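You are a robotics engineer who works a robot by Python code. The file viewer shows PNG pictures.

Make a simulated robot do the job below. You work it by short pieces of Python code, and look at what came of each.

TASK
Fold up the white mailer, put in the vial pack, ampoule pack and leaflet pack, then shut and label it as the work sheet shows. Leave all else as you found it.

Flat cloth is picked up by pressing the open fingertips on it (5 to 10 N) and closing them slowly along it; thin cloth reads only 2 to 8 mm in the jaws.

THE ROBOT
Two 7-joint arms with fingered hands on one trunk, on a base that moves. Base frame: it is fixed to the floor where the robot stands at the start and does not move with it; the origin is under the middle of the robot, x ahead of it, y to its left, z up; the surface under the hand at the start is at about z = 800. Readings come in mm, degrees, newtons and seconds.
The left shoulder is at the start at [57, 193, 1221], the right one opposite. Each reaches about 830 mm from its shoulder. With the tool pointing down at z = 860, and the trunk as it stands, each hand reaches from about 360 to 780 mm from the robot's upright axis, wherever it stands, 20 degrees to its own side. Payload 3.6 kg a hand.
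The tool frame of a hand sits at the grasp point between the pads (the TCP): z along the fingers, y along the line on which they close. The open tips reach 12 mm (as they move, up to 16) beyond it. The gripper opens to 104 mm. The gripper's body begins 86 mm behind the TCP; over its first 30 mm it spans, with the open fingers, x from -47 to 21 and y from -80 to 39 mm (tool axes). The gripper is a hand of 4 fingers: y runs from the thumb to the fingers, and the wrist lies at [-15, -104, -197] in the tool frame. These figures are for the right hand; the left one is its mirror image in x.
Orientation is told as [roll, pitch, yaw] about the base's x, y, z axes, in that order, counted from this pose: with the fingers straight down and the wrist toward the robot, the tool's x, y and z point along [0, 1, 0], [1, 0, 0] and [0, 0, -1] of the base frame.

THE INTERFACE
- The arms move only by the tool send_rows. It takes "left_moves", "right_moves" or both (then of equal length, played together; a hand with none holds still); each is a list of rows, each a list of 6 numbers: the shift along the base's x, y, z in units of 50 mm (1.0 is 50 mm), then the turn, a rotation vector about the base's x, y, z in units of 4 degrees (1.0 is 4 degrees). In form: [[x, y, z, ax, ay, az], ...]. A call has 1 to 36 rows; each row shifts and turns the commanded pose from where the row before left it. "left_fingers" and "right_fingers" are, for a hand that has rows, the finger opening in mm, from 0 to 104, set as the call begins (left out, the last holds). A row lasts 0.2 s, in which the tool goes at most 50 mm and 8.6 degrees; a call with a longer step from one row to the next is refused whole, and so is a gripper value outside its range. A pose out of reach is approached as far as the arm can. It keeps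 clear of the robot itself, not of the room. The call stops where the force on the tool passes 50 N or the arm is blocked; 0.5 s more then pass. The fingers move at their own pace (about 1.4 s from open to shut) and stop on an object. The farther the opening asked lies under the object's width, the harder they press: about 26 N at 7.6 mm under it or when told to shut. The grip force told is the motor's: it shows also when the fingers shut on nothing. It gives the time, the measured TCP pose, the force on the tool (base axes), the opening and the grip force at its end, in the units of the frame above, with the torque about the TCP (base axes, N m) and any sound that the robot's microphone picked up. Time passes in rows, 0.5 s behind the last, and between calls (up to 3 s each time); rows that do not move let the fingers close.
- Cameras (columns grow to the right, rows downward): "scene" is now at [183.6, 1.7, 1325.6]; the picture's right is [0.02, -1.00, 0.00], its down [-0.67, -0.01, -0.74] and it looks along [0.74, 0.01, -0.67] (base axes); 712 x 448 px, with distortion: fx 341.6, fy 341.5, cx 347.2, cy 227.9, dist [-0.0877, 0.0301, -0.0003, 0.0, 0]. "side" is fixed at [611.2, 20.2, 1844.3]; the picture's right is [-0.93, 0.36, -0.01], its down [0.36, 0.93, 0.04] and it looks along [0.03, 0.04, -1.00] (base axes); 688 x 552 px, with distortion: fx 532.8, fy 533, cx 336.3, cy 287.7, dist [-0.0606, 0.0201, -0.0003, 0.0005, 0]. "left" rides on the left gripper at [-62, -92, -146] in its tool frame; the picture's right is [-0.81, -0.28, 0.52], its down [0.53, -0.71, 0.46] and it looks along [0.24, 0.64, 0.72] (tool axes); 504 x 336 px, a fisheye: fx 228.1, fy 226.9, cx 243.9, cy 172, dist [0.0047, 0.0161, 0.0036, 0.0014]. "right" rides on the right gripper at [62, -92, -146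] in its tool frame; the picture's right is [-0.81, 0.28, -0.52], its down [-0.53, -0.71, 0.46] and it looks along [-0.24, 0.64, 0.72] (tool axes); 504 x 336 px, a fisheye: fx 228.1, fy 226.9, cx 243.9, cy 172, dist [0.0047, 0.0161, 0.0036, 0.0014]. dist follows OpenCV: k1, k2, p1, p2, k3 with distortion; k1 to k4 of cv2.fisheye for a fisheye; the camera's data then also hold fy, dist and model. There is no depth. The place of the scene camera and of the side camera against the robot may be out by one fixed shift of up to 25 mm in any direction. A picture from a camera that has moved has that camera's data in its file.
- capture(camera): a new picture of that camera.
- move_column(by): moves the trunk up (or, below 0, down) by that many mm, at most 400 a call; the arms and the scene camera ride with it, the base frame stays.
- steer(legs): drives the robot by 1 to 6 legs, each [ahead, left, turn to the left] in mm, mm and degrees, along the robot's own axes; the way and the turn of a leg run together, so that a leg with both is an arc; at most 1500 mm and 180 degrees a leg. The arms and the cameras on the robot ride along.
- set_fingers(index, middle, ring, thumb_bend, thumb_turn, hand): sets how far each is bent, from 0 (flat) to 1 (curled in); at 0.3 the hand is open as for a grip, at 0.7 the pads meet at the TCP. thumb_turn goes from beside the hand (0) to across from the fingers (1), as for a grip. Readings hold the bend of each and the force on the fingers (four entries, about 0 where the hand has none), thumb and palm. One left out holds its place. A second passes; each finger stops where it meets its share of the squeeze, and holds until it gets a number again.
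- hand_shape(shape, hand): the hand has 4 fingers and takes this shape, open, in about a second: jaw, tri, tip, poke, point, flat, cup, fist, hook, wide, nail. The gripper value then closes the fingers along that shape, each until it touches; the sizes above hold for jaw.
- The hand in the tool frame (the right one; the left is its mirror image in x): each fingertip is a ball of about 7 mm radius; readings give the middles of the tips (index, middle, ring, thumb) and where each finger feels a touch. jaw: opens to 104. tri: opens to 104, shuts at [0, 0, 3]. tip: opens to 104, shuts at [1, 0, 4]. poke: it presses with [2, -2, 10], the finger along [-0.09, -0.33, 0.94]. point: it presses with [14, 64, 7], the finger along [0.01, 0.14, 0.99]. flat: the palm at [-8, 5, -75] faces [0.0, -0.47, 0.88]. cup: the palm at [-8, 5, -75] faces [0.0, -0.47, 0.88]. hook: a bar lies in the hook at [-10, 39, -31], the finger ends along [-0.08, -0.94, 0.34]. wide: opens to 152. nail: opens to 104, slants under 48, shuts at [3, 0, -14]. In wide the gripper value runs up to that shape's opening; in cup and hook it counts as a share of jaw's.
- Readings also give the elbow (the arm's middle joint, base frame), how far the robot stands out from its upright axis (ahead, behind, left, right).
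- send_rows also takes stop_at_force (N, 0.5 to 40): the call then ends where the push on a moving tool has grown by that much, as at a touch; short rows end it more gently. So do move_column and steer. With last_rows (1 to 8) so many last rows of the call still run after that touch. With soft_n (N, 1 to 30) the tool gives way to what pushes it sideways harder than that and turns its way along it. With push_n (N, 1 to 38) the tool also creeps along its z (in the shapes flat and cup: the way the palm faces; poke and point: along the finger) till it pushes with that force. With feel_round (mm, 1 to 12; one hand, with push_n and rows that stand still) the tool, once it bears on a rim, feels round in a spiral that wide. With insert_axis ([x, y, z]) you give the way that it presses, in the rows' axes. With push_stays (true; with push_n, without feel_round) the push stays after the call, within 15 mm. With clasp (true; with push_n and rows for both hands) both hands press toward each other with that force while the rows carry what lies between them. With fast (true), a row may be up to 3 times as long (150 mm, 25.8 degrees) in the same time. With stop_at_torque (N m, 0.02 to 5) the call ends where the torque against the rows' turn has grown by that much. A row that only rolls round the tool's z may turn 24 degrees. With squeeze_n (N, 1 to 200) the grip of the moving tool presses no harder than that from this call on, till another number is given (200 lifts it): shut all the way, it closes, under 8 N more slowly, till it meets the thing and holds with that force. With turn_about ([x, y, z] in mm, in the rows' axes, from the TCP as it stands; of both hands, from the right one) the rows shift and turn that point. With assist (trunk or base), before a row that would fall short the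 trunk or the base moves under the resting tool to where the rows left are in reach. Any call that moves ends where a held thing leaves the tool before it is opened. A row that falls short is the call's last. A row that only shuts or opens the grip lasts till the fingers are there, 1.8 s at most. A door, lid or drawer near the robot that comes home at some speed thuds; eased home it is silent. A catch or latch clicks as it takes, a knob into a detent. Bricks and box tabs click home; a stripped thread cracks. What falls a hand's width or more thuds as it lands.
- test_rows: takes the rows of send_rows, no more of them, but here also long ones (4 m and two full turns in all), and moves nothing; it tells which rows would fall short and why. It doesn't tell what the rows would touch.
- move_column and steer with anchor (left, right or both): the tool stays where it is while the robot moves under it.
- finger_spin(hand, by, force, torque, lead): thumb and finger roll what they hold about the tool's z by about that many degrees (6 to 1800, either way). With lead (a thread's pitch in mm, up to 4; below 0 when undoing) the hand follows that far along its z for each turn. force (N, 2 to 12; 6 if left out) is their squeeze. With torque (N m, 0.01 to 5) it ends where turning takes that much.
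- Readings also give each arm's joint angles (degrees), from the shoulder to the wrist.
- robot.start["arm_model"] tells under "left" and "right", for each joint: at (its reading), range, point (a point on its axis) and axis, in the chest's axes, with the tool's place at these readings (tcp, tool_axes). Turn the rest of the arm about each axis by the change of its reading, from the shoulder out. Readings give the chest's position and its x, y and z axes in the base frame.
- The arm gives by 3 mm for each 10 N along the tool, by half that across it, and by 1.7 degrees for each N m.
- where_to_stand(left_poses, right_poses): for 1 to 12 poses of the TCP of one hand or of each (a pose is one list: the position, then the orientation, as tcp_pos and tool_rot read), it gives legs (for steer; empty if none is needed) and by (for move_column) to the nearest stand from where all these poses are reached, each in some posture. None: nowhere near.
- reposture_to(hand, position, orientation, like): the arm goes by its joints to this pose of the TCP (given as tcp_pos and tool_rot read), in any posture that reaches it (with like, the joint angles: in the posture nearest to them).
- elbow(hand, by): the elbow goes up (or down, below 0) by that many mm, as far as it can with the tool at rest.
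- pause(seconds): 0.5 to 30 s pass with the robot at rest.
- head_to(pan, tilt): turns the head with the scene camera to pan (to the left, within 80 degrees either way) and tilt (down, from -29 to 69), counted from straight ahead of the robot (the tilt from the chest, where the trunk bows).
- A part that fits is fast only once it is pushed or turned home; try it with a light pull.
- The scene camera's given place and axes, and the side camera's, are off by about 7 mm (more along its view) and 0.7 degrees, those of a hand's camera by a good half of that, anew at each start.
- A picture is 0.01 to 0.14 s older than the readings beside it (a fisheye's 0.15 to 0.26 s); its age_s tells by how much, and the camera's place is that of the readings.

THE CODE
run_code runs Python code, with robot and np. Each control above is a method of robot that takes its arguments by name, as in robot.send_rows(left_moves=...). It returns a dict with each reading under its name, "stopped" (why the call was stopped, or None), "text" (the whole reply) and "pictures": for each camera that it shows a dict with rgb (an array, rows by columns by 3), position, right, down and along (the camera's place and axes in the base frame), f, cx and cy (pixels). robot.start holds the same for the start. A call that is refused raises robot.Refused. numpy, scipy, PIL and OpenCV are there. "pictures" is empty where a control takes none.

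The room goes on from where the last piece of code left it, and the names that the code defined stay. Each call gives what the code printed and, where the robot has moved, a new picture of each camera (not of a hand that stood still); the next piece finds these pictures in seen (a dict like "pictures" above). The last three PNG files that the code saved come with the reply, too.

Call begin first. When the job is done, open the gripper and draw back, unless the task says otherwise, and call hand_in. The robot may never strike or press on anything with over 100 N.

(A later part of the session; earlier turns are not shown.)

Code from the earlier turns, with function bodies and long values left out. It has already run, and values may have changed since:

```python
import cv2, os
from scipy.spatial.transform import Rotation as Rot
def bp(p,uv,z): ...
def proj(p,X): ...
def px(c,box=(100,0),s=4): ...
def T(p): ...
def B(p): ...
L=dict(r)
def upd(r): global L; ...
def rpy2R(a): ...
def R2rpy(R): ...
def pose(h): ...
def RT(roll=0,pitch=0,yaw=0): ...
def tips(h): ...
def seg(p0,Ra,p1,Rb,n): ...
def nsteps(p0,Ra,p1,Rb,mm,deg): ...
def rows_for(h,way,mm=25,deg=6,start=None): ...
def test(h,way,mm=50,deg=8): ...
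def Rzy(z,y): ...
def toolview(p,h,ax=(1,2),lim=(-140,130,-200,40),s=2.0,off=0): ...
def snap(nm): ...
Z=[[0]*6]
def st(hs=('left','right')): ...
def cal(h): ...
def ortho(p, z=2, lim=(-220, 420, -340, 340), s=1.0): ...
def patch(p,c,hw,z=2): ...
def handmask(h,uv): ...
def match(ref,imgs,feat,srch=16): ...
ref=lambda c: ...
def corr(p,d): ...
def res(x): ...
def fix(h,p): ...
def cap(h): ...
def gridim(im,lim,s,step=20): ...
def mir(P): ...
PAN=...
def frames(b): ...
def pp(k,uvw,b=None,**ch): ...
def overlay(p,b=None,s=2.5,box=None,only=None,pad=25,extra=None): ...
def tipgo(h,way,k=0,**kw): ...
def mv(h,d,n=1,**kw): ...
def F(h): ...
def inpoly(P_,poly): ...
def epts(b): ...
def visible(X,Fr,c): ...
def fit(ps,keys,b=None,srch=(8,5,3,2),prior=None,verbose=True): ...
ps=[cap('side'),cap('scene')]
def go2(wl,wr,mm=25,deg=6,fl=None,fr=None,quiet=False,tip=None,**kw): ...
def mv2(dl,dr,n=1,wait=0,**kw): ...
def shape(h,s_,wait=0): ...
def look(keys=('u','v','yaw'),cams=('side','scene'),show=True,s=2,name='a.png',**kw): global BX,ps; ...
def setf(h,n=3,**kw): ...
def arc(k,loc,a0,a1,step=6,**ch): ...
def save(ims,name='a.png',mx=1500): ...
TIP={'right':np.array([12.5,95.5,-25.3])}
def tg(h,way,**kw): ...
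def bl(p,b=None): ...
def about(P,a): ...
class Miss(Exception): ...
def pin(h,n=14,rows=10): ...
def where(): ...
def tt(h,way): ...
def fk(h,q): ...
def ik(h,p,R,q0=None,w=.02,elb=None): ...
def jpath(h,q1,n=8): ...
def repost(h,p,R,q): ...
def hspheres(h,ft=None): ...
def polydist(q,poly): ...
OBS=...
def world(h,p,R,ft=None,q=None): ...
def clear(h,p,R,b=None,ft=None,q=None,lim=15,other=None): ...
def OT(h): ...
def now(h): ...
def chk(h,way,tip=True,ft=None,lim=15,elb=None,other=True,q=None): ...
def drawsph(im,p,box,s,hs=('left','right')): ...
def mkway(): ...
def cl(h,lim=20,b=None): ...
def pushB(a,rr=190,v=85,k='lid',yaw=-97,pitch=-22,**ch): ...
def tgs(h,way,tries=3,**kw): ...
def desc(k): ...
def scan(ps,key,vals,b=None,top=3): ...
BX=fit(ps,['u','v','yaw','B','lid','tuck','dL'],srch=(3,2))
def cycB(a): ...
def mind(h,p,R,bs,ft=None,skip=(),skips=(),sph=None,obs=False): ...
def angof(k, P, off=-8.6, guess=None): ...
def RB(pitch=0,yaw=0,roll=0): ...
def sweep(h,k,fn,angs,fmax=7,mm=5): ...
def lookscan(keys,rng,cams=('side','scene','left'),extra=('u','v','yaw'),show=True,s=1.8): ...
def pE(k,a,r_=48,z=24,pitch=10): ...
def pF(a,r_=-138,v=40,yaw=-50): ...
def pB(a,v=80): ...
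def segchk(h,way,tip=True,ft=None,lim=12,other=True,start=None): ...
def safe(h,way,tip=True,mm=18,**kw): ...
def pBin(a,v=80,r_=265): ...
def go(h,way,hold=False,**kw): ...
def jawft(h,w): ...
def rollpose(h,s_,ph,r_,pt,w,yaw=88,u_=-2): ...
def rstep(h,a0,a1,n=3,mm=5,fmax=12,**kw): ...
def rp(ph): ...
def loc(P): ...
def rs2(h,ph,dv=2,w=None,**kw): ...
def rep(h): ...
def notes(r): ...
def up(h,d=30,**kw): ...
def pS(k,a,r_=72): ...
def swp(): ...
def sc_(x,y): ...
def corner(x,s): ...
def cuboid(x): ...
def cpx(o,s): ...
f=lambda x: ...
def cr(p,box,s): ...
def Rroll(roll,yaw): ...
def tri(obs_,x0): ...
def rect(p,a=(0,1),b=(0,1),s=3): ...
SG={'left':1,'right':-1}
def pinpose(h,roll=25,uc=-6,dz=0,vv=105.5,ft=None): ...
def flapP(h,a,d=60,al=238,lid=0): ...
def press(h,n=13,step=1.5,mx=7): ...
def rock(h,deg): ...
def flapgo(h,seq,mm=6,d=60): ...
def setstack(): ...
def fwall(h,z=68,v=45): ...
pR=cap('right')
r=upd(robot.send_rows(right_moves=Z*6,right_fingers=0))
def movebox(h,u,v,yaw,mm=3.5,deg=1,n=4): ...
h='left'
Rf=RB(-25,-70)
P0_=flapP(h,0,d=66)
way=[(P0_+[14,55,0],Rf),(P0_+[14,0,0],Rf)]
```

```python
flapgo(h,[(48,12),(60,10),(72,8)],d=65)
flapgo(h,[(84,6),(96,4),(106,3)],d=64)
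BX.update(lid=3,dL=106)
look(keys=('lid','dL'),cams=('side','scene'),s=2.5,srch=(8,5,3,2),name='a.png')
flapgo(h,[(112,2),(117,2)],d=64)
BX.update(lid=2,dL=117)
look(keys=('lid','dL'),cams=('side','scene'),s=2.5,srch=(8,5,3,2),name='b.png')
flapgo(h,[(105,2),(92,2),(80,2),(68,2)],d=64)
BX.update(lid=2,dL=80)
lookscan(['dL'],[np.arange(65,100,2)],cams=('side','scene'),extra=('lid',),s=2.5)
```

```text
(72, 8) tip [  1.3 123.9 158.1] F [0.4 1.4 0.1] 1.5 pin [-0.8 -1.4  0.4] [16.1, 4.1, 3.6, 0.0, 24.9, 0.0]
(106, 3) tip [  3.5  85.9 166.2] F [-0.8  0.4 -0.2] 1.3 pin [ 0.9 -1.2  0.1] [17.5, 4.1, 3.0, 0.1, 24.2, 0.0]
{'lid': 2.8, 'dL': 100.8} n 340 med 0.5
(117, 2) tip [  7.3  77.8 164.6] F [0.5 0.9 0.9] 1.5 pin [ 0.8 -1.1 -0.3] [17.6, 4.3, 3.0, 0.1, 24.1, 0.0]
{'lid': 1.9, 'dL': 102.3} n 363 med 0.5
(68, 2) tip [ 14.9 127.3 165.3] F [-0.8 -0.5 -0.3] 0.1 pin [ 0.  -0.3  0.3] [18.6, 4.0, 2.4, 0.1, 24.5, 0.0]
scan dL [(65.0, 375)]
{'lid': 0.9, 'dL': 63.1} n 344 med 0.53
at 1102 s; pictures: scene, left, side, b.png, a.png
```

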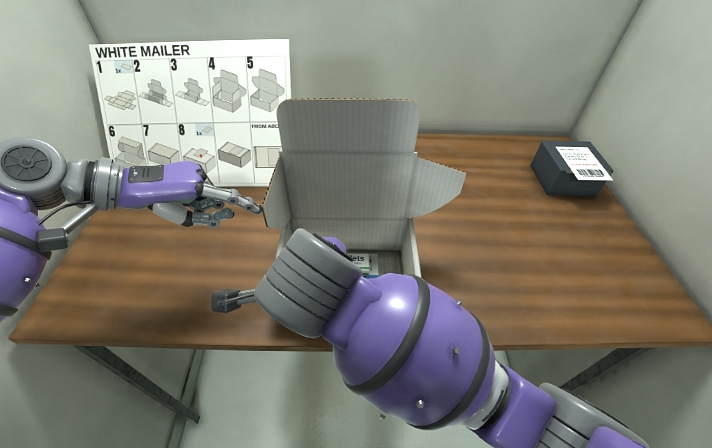

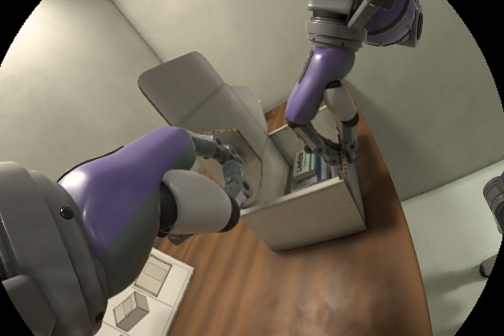

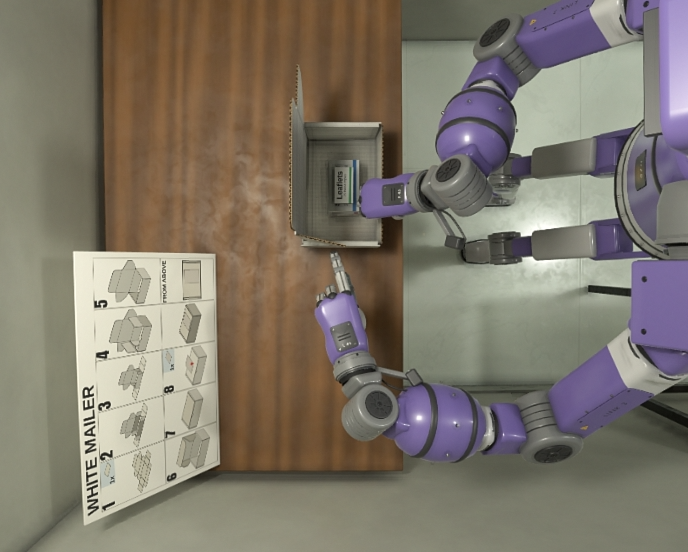

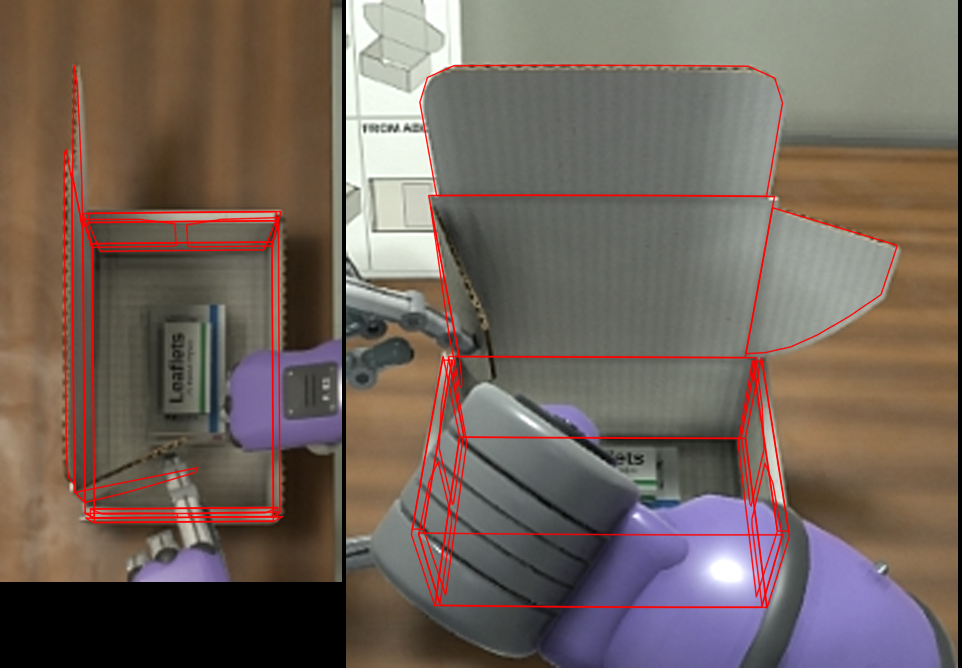

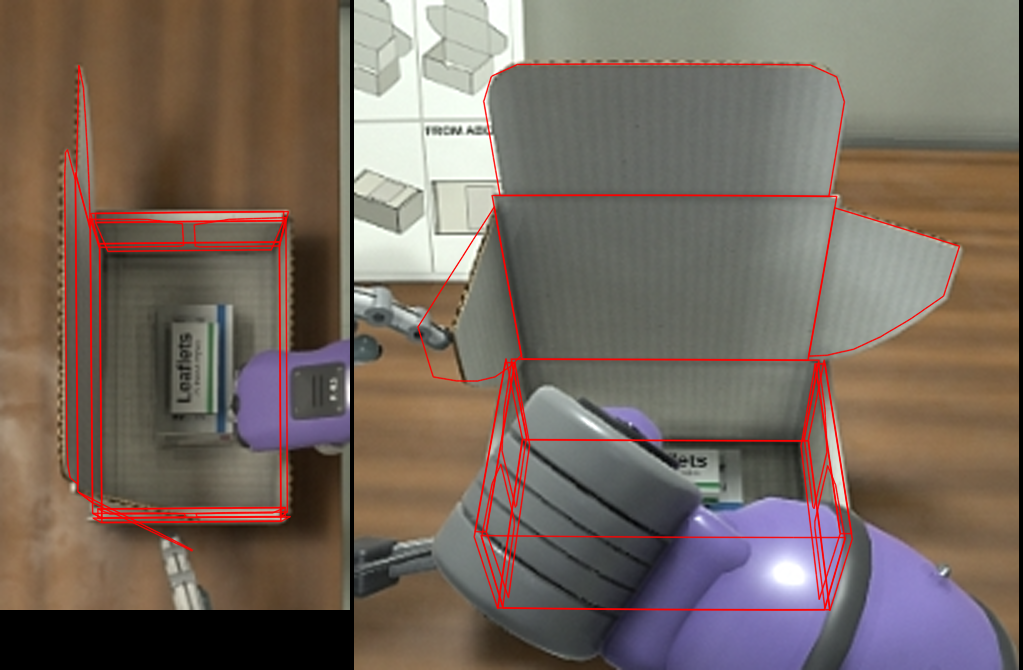

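```python
def fan(k,angs,pts,cams=('side','scene'),s=7,name='a.png',pad=22,new=True):
    global ps
    if new: ps=[cap(c) for c in cams]
    out=[]
    for p in ps:
        U=np.array([proj(p,B(pp(k,pts,**{k:a}))) for a in angs]); A=U.reshape(-1,2); H,Wd=p['rgb'].shape[:2]
        box=(int(max(0,A[:,0].min()-pad)),int(max(0,A[:,1].min()-pad)),int(min(Wd,A[:,0].max()+pad)),int(min(H,A[:,1].max()+pad)))
        im=cr(p,box,s).copy()
        for a,u_ in zip(angs,U):
            for j,g in enumerate(u_):
                c=tuple(np.round((g-box[:2]+.5)*s).astype(int).tolist()); cv2.circle(im,c,2,(255,0,0) if a%10 else (0,255,0),-1)
                if a%10==0 and j==0: cv2.putText(im,str(a),(c[0]+4,c[1]-5),0,.45,(0,255,0),1)
        out.append(im)
    save(out,name)
BX['dL']=80
look(keys=('u','v','yaw','lid','F','B'),cams=('side','scene'),show=False,srch=(4,3,2))
fan('dL',range(70,101,5),[(258.5,176.5),(218,176.5)])
```

```text
{'u': -79.9, 'v': 116.2, 'yaw': -0.6, 'lid': 2.3, 'F': 94.4, 'B': 86.5} n 357 med 0.39
at 1102 s; pictures: a.png
```

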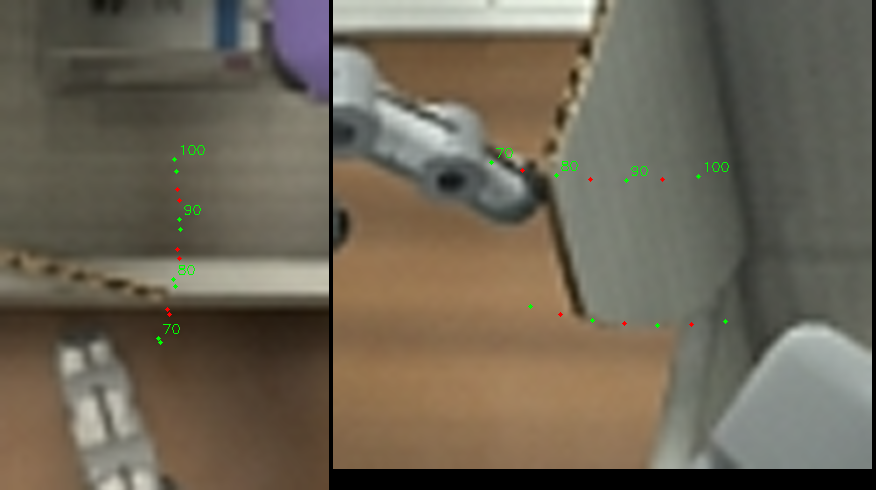

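```python
BX.update(F=91,B=89,lid=0)
look(keys=('u','v','yaw','lid'),cams=('side','scene'),show=False,srch=(6,4,3,2))
flapgo(h,[(80,2),(92,2),(105,2),(117,1),(123,0),(128,-1)],d=64)
BX.update(lid=0); fan('dL',range(115,141,5),[(258.5,176.5),(218,176.5)],name='b.png')
flapgo(h,[(117,1),(105,1),(92,1),(76,1)],d=64)
BX['dL']=89
look(keys=('lid',),cams=('side','scene'),show=False,srch=(6,4,3,2))
fan('dL',range(75,101,5),[(258.5,176.5),(218,176.5)])
```

```text
{'u': -76.1, 'v': 116.0, 'yaw': -0.6, 'lid': -0.1} n 345 med 0.44
(128, -1) tip [ 18.5  65.2 169.7] F [ 0.2  2.  -0.3] 1.5 pin [ 0.8 -0.1  0.1] [18.7, 3.6, 3.0, 0.1, 24.3, 0.1]
(76, 1) tip [ 11.9 121.4 167. ] F [0.7 0.8 0.9] 0.0 pin [ 0.4 -0.2 -0.1] [18.4, 3.4, 2.5, 0.1, 23.7, 0.0]
{'lid': -0.2} n 352 med 0.44
at 1109 s; pictures: scene, left, side, b.png, a.png
```

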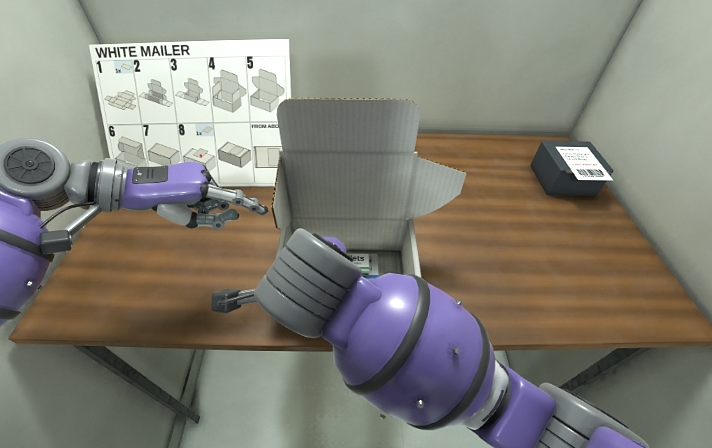

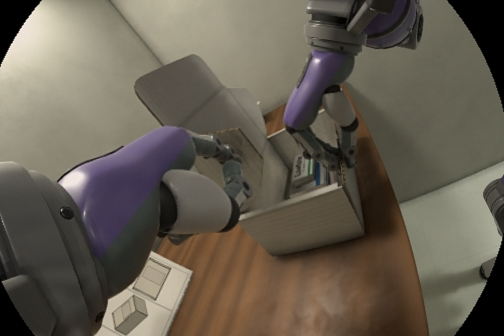

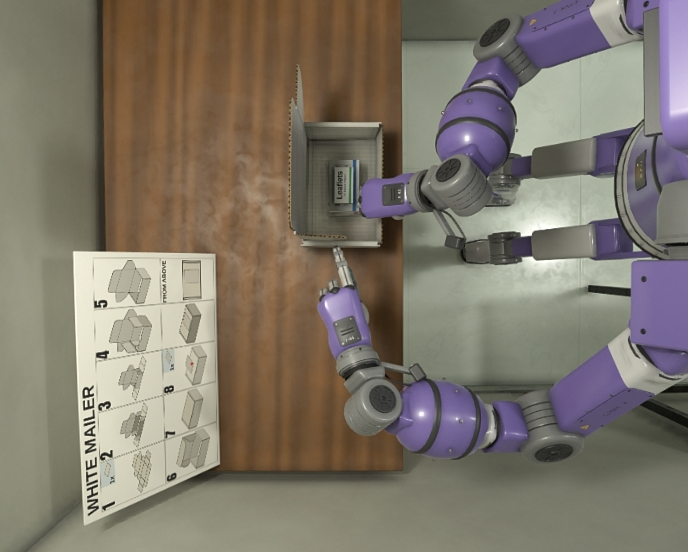

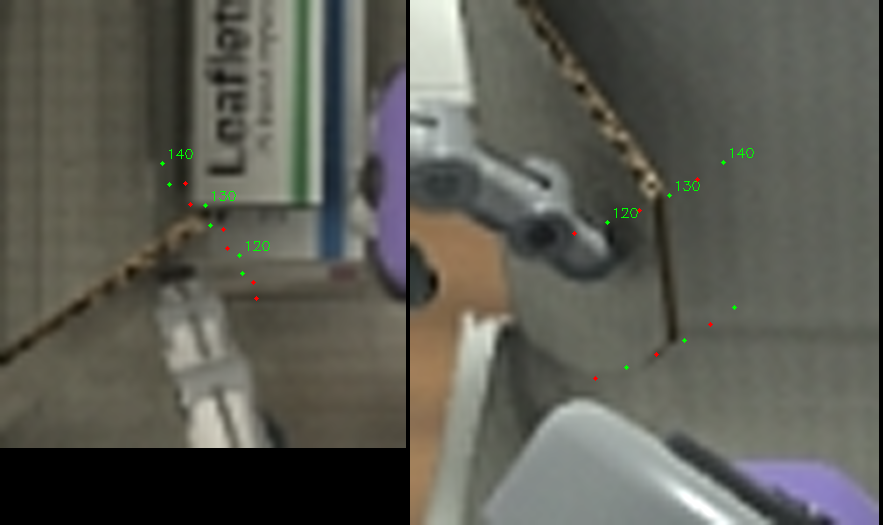

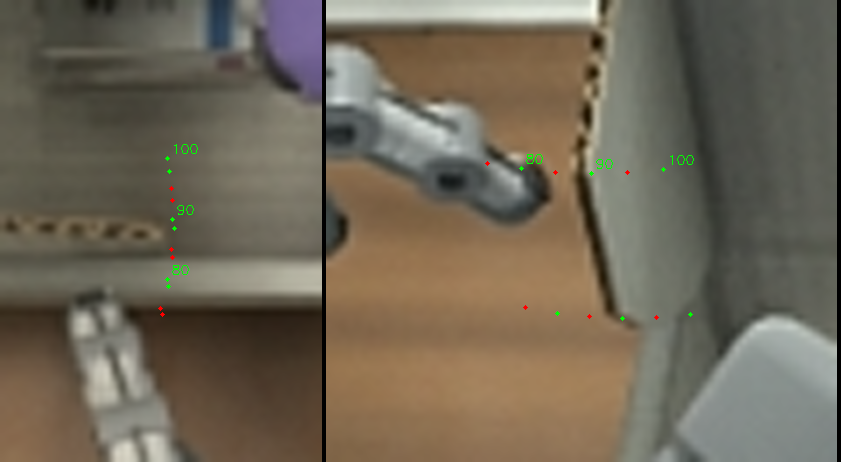

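```python
BX['dL']=88
mv('left',(-15,70,0),5)
r=upd(robot.send_rows(right_moves=Z*4,right_fingers=24)); notes(r)
h='right'
p,R=pose(h)
safe(h,[(p+[-3,0,45],R),((-165,20,150),RB(0,10)),((-110,-130,150),RB(-12,35))],tip=False,mm=16)
shape('left','jaw'); upd(robot.send_rows(left_moves=Z*6,left_fingers=24)); shape('right','point',wait=.5)
TIP['right']=np.array(L['right_fingertips'][0]); print(L['right_fingertips'],L['left_fingertips'])
BX.update(F=91,B=89)
look(keys=('u','v','yaw','lid','F','B'),cams=('side','scene'),show=True,srch=(6,4,3,2),s=2.5)
h='left'
way=[((-140,330,150),RB(-10,-30)),((-165,220,140),RB(0,-5)),fwall(h,135),fwall(h,105)]
chk(h,way+[fwall(h)],tip=False,lim=20)
safe(h,way,tip=False,mm=20)
```

```text
seg 0 F:thT=7@0.2
right p [-111.4 -128.7  149.4] rpy [  0.5 -11.8  33.7] F [-0.  -0.5 -0.8] w 21.3 ff [0.0, 0.0, 0.1, 0.1, 0.0, 0.1] j [25, 59, -2, 122, 67, -57, -5] elb [-476. -339.  255.] out [515.0, 538.0]
[[14.3, 63.3, -0.6], [-10.5, -7.0, -58.3], [-25.2, -10.4, -63.3], [17.7, 31.3, -27.4]] [[-6.2, 18.4, 4.0], [10.8, 18.3, 3.9], [26.7, 19.1, -0.2], [0.1, -19.5, 2.6]]
{'u': -79.6, 'v': 116.2, 'yaw': -0.9, 'lid': 2.9, 'F': 94.3, 'B': 86.2} n 325 med 0.28
[-140  330  150]   
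[-165  220  140]   
[-145.   72.  137.]   
[-145.   72.  107.]   F:midT=13
[-145.   72.   70.]   F:midT=10
left p [-144.8   71.5  105.6] rpy [ 0.   0.3 -0.9] F [-0.6  0.4  0. ] w 22.9 ff [0.1, 0.1, 0.1, 0.0, 0.0, 0.1] j [62, 10, -62, 116, 6, -108, 64] elb [-313.  343.  182.] out [291.0, 538.0]
at 1129 s; pictures: scene, right, left, side, a.png
```

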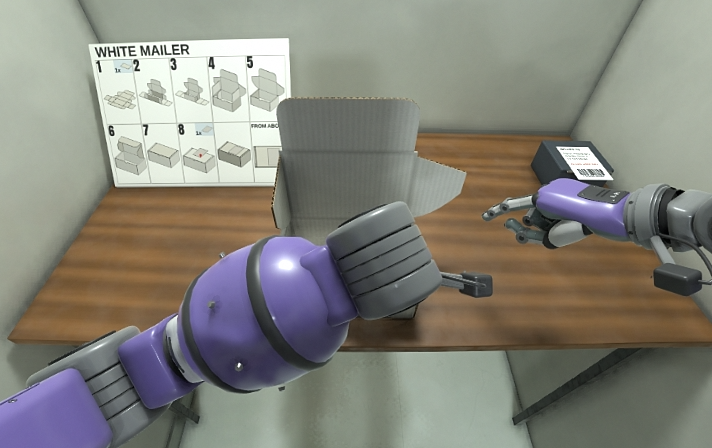

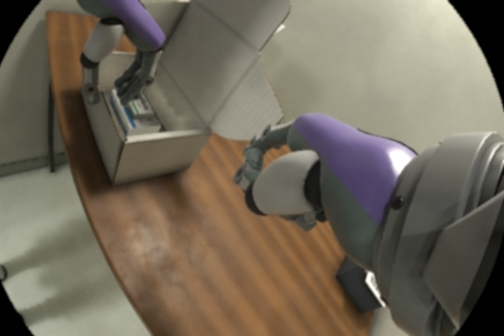

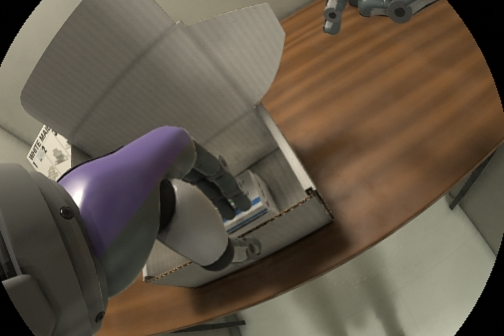

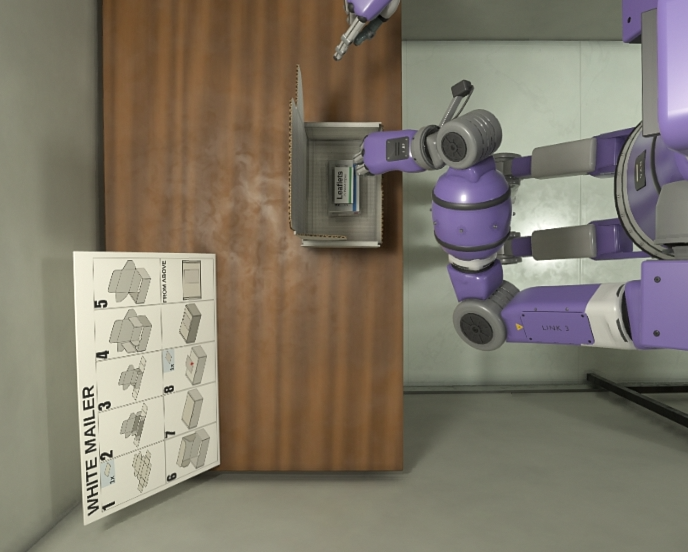

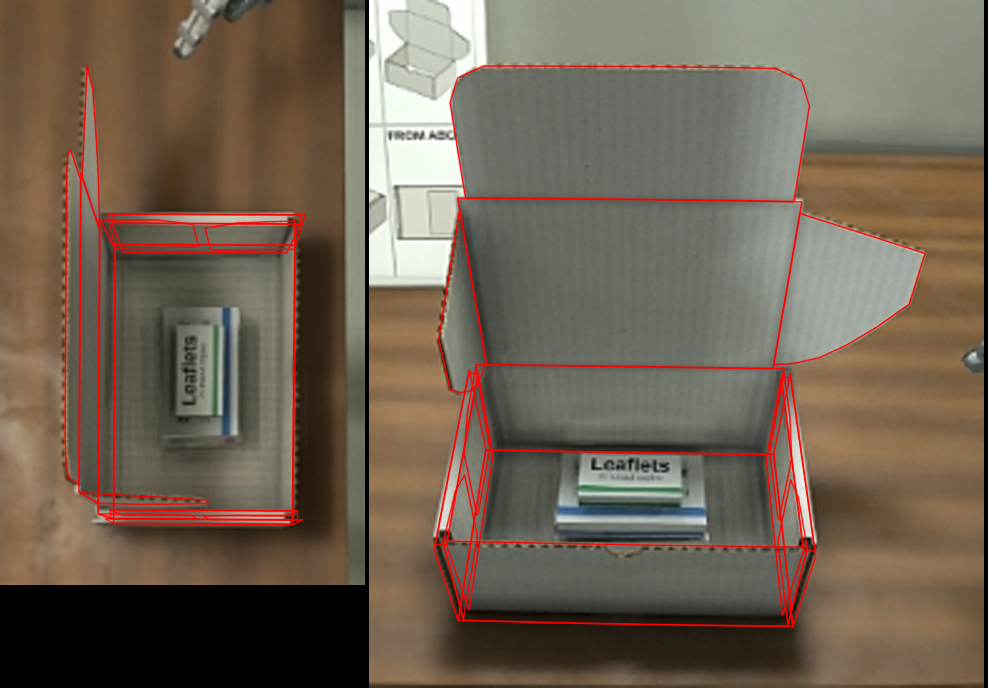

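```python
BX.update(F=90.5,B=89.5,u=-74.5,lid=0)
h='left'
p,R=fwall(h,70); go(h,[(p+[1,0,0],R)],mm=5,stop_at_force=3)
r=upd(robot.send_rows(left_moves=Z*6,left_fingers=0)); notes(r); st(h); print(loc(tips(h)),L['left_fingertips'])
look(keys=('u','v','yaw','lid'),cams=('side','scene'),show=False,srch=(6,4,3,2))
h='right'; Rf=RB(-25,70)
P0_=flapP(h,0,d=66)
way=[((-30,-140,170),RB(-20,55)),(P0_+[14,-55,0],Rf),(P0_+[14,0,0],Rf)]
chk(h,way)
safe(h,way,mm=14); print(L['right_fingertips'][0])
flapgo(h,[(0,0),(8,5),(16,10)],d=66)
flapgo(h,[(26,12),(36,13)],d=66)
BX.update(lid=12,dR=34)
look(keys=('u','v','yaw','lid','dR'),cams=('side','scene'),s=2.5,srch=(12,8,5,3,2))
```

```text
left p [-142.4   73.8   72.5] rpy [ 0.1 -0.3 -0.7] F [ 0.2  0.3 -0.2] w 22.9 ff [0.0, 0.1, 0.0, 0.1, 0.0, 0.0] j [60, 12, -65, 114, 4, -102, 66] elb [-319.  353.  172.] out [297.0, 538.0]
left p [-142.2   73.7   72.2] rpy [-0.1 -0.3 -0.9] F [-0.1 -0.1  0.1] w 0.2 ff [13.9, 5.3, 3.6, 0.1, 22.7, 0.0] j [60, 12, -65, 114, 4, -102, 66] elb [-319.  353.  172.] out [298.0, 538.0]
[[-60.9 -48.3  66.5]
 [-61.3 -32.3  67.1]
 [-64.2 -16.   71. ]
 [-72.3 -44.5  68.6]] [[-4.8, 6.1, 3.7], [11.2, 5.7, 3.1], [27.5, 2.8, -0.8], [-1.0, -5.3, 1.6]]
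{'u': -80.6, 'v': 122.5, 'yaw': 3.0, 'lid': -0.7} n 259 med 0.46
[ -30 -140  170]   
[ 22. -92. 170.]   
[ 22. -37. 170.]   dR:idx2=9
 seg 2 dR:idx2=9@1.0
right p [ 18.4 -95.1 142.3] rpy [ -0.2 -25.1  72.9] F [ 0.5  0.2 -0.3] w 0.0 ff [0.0, 0.0, 0.1, 0.1, 0.0, 0.0] j [68, 34, -19, 60, 98, -82, -74] elb [-307. -239.  249.] out [298.0, 471.0]
[14.3, 63.3, -0.6]
(16, 10) tip [  51.2 -164.3  165.2] F [ 0.8 -0.9  0.3] 1.6 pin [-2.2  1.5  0.2] [15.4, 4.6, 3.5, 0.0, 25.6, 0.0]
(36, 13) tip [  21.1 -157.2  159. ] F [ 2.  -0.3  0. ] 1.7 pin [-2.9  0.6 -0.2] [13.9, 5.0, 4.3, 0.1, 25.5, 0.0]
{'u': -76.1, 'v': 120.3, 'yaw': 2.7, 'lid': 10.3, 'dR': 42.9} n 342 med 0.25
at 1140 s; pictures: scene, right, left, side, a.png
```

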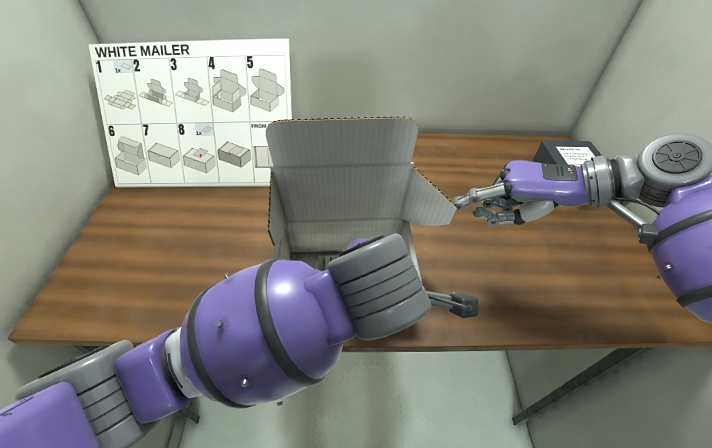

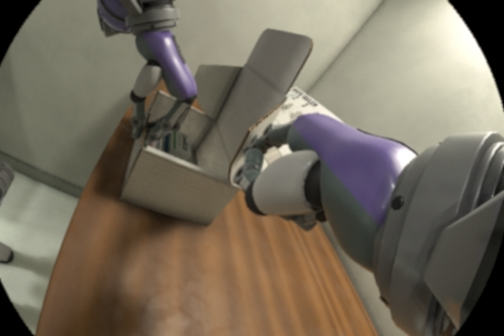

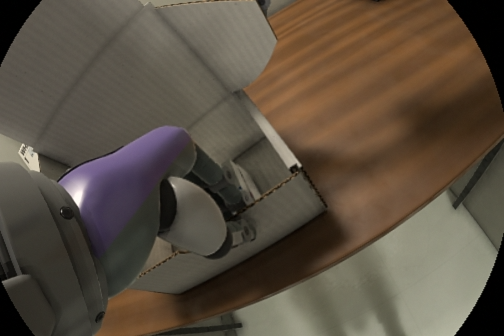

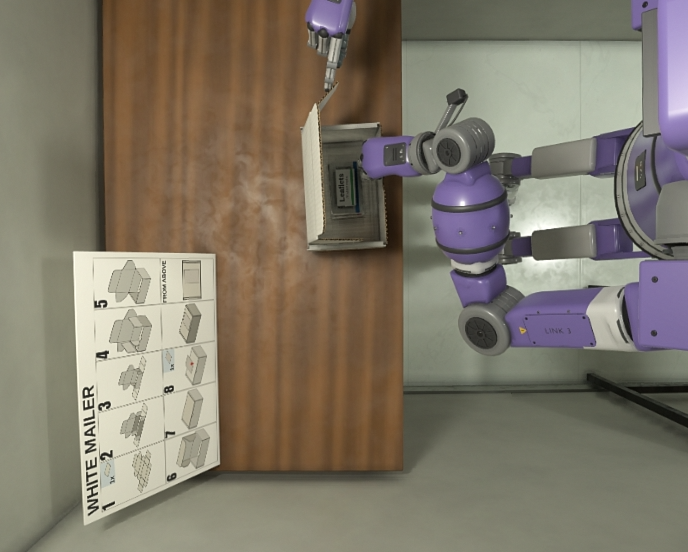

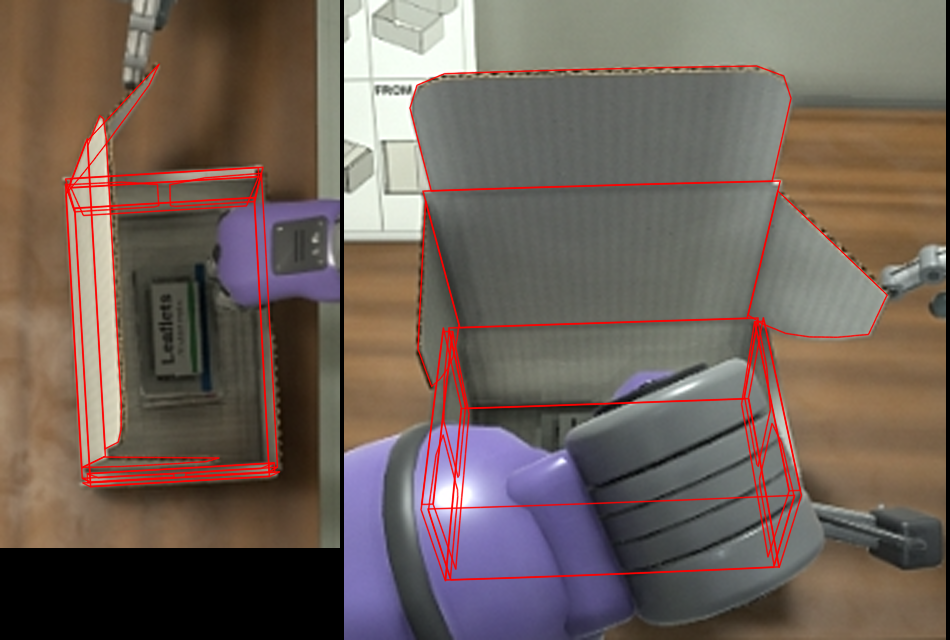

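```python
BX['u']-=2
flapgo(h,[(50,11),(60,10),(72,8)],d=65)
flapgo(h,[(84,6),(96,4),(106,3)],d=64)
BX.update(lid=3,dR=106)
look(keys=('u','v','yaw','lid'),cams=('side','scene'),show=False,srch=(6,4,3,2))
flapgo(h,[(117,1),(124,0)],d=64)
BX.update(lid=0,dR=124)
look(keys=('u','v','yaw','lid'),cams=('side','scene'),show=False,srch=(6,4,3,2))
fan('dR',range(115,141,5),[(258.5,-176.5),(218,-176.5)],name='b.png')
flapgo(h,[(117,1),(105,1),(92,1),(74,1)],d=64)
BX['dR']=86
look(keys=('u','v','yaw','lid'),cams=('side','scene'),show=False,srch=(6,4,3,2))
fan('dR',range(75,101,5),[(258.5,-176.5),(218,-176.5)])
```

```text
(72, 8) tip [   3.3 -124.2  158.3] F [ 1.4 -0.6  0.2] 1.4 pin [-1.7  0.1  0.4] [14.7, 4.1, 3.8, 0.0, 23.1, 0.1]
(106, 3) tip [  5.1 -89.5 164.1] F [ 0.9 -0.8 -0.3] 1.0 pin [0.4 1.4 0.4] [16.0, 4.2, 3.2, 0.1, 23.1, 0.0]
{'u': -78.6, 'v': 123.7, 'yaw': 5.0, 'lid': 3.5} n 216 med 0.44
(124, 0) tip [ 13.9 -68.3 166.5] F [-0.3 -1.7 -0.6] 1.4 pin [ 1.4  1.8 -0.2] [17.9, 3.6, 1.8, 0.0, 22.4, 0.0]
{'u': -90.1, 'v': 126.3, 'yaw': 7.5, 'lid': -2.6} n 263 med 0.59
(74, 1) tip [  10.2 -122.9  168.4] F [ 0.  -0.3 -0.2] 0.1 pin [ 0.6 -0.6  0.6] [17.3, 3.8, 0.9, 0.0, 22.2, 0.0]
{'u': -89.5, 'v': 126.1, 'yaw': 7.9, 'lid': -2.1} n 257 med 0.58
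at 1149 s; pictures: scene, right, side, b.png, a.png
```

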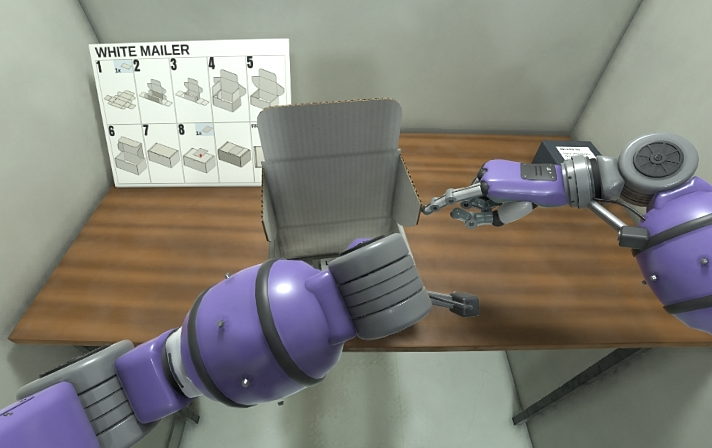

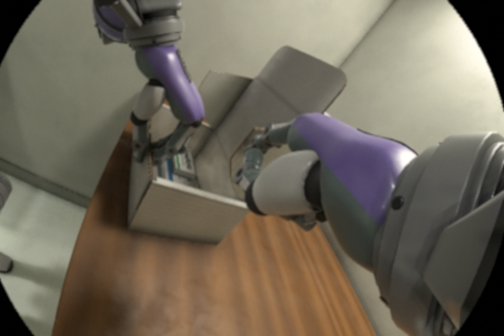

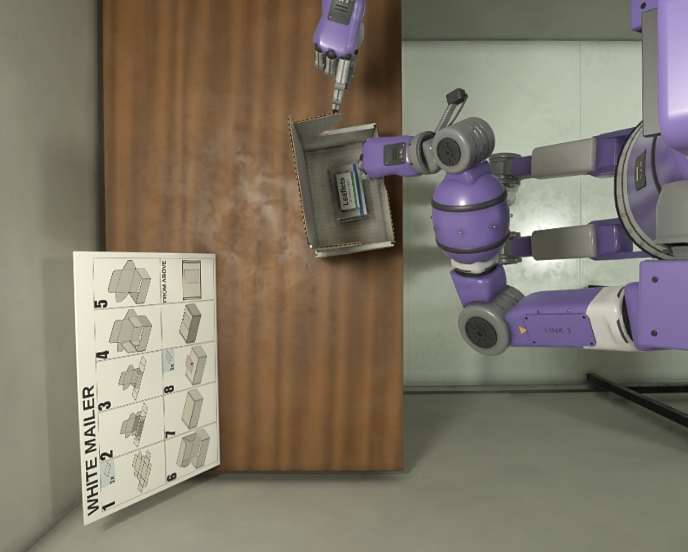

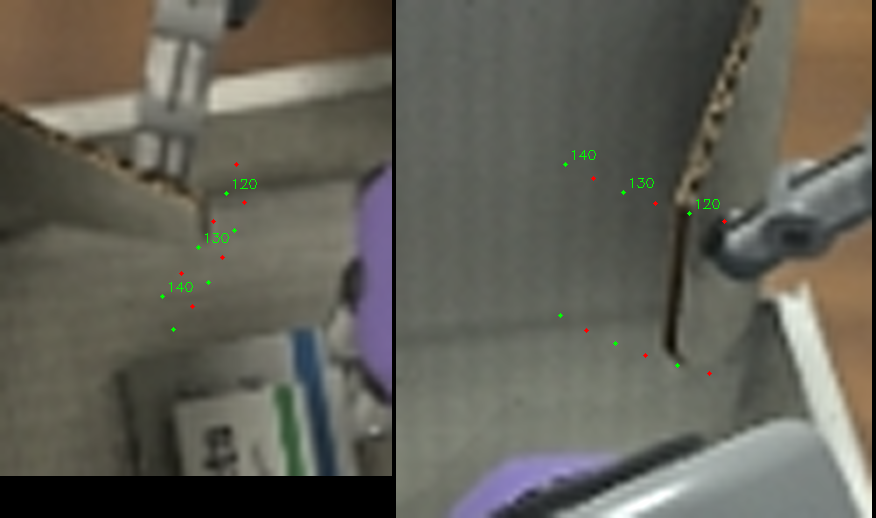

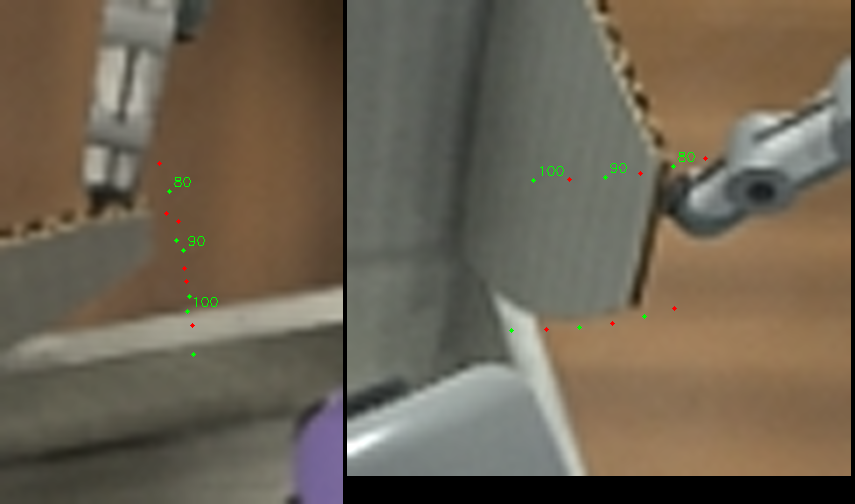

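```python
BX['dR']=82
mv('right',(0,-35,0),3)
h='left'
r=upd(robot.send_rows(left_moves=Z*4,left_fingers=24)); notes(r)
mv(h,(0,0,40),4)
shape(h,'tri'); upd(robot.send_rows(left_moves=Z*4,left_fingers=24))
BX.update(lid=0,u=-86)
look(keys=('u','v','yaw','lid'),cams=('side','scene'),show=False,srch=(6,4,3,2))
go(h,[fwall(h,108,42)],mm=8,deg=3,quiet=True); print(L['left_fingertips']); cl(h)
go(h,[fwall(h,72,42)],mm=5,stop_at_force=3)
r=upd(robot.send_rows(left_moves=Z*6,left_fingers=0)); notes(r); st(h); print(loc(tips(h)),L['left_fingertips'])
movebox(h,-72,117,-1)
look(keys=('u','v','yaw','lid'),cams=('side','scene'),s=2.5,srch=(8,5,3,2))
```

```text
{'u': -90.6, 'v': 126.2, 'yaw': 7.9, 'lid': -2.0} n 189 med 0.42
[[-9.8, 18.7, 4.0], [8.0, 19.7, 3.8], [25.6, -7.0, -56.5], [0.0, -19.6, 2.6]]
left clear: F:thT=18
left p [-154.1   76.    74. ] rpy [-0.1  0.   8.1] F [-0.4 -0.5 -0.1] w 23.3 ff [0.2, 0.0, 0.0, 0.0, 0.0, 0.0] j [58, 9, -66, 114, 0, -109, 72] elb [-327.  335.  166.] out [285.0, 491.0]
left p [-154.2   75.7   73.9] rpy [-0.2 -0.2  7.9] F [-0.8 -0.3  0.6] w 6.6 ff [10.6, 9.7, 0.1, 0.1, 20.5, 0.0] j [58, 9, -66, 114, 0, -109, 72] elb [-329.  341.  165.] out [285.0, 491.0]
[[-57.4 -49.4  69.7]
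 [-57.1 -32.3  69.1]
 [-75.1 -15.9 137.3]
 [-69.4 -41.   70.5]] [[-8.1, 12.5, 2.3], [9.0, 12.8, 2.8], [25.2, -4.9, -65.5], [0.3, 0.5, 1.4]]
left p [-144.4   76.    73.4] rpy [ 0.1  0.2 -1.2] F [-0.6 -0.1  0. ] w 5.5 ff [11.9, 8.0, 0.1, 0.1, 20.9, 0.0] j [59, 12, -65, 114, 4, -102, 65] elb [-322.  355.  171.] out [301.0, 491.0]
{'u': -86.0, 'v': 122.8, 'yaw': 2.3, 'lid': -1.1} n 184 med 0.55
at 1165 s; pictures: scene, right, left, side, a.png
```

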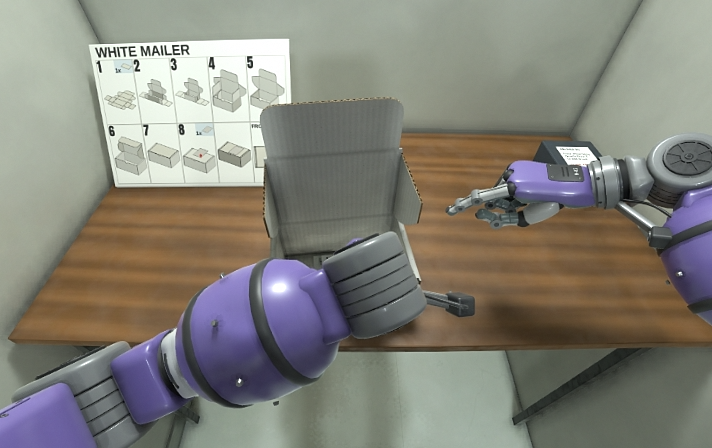

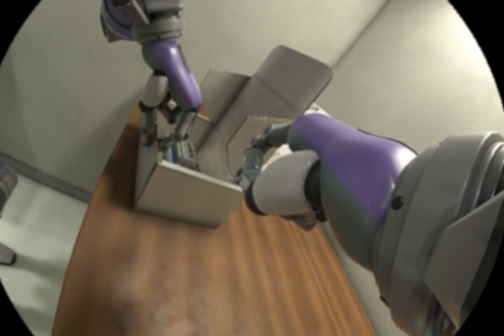

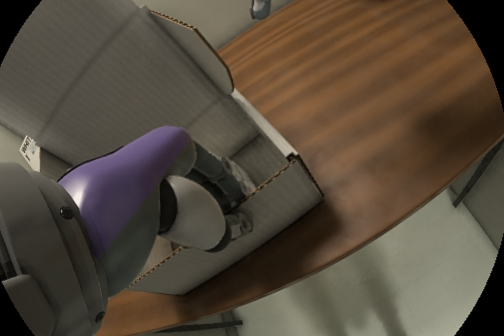

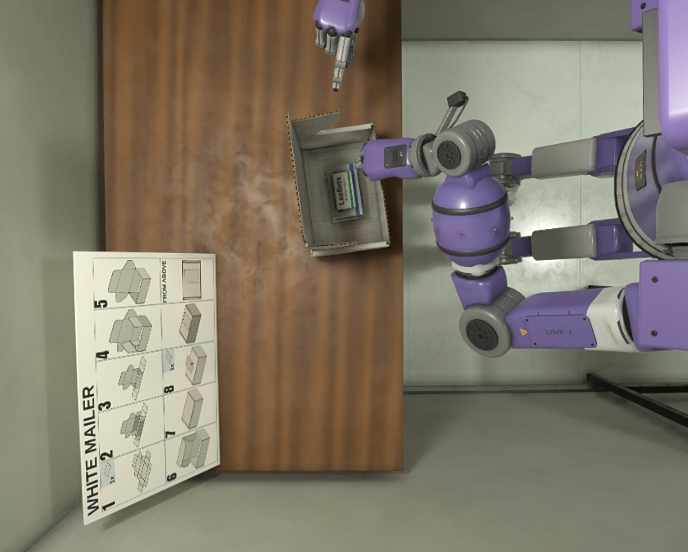

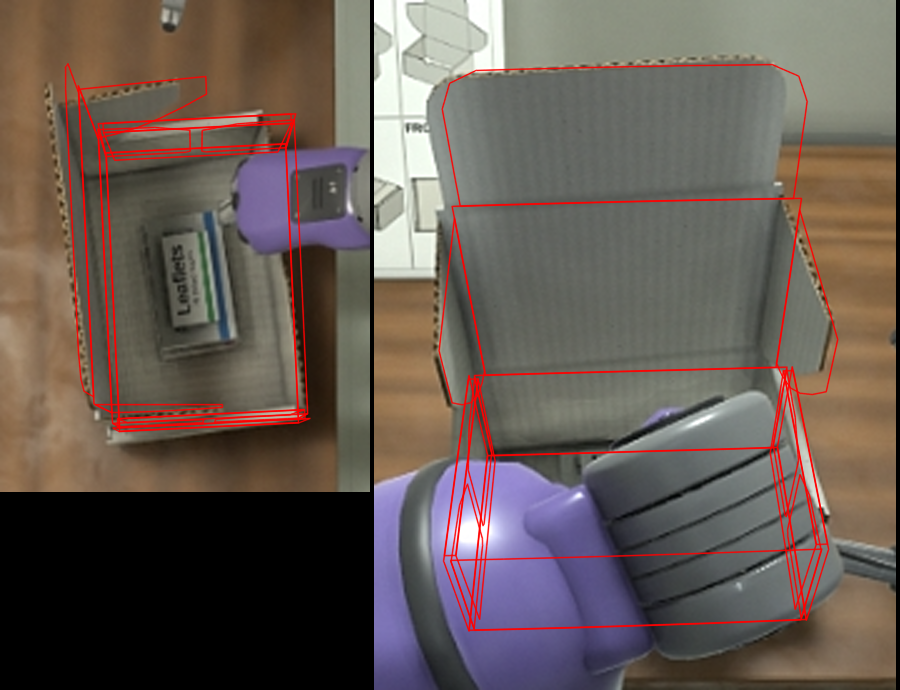

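```python
h='left'
r=upd(robot.send_rows(left_moves=Z*4,left_fingers=30)); notes(r)
mv(h,(2,0,45),5)
go(h,[((-165,200,135),RB(0,-10)),((-150,330,150),RT(0,-5,-45))],mm=18)
BX.update(u=-76,v=128,yaw=7,lid=0)
look(keys=('u','v','yaw','lid'),cams=('side','scene','right'),s=2.5,srch=(8,5,3,2))
```

```text
left p [-149.1  330.   150.7] rpy [ -0.1  -5.3 -44.7] F [-1.8 -0.1  0.6] w 30.1 ff [0.0, 0.1, 0.0, 0.1, 0.0, 0.0] j [48, 74, -33, 127, 74, -50, 0] elb [-450.  609.  332.] out [562.0, 491.0]
{'u': -74.4, 'v': 126.1, 'yaw': 7.3, 'lid': 1.2} n 348 med 0.38
at 1171 s; pictures: scene, left, side, a.png
```

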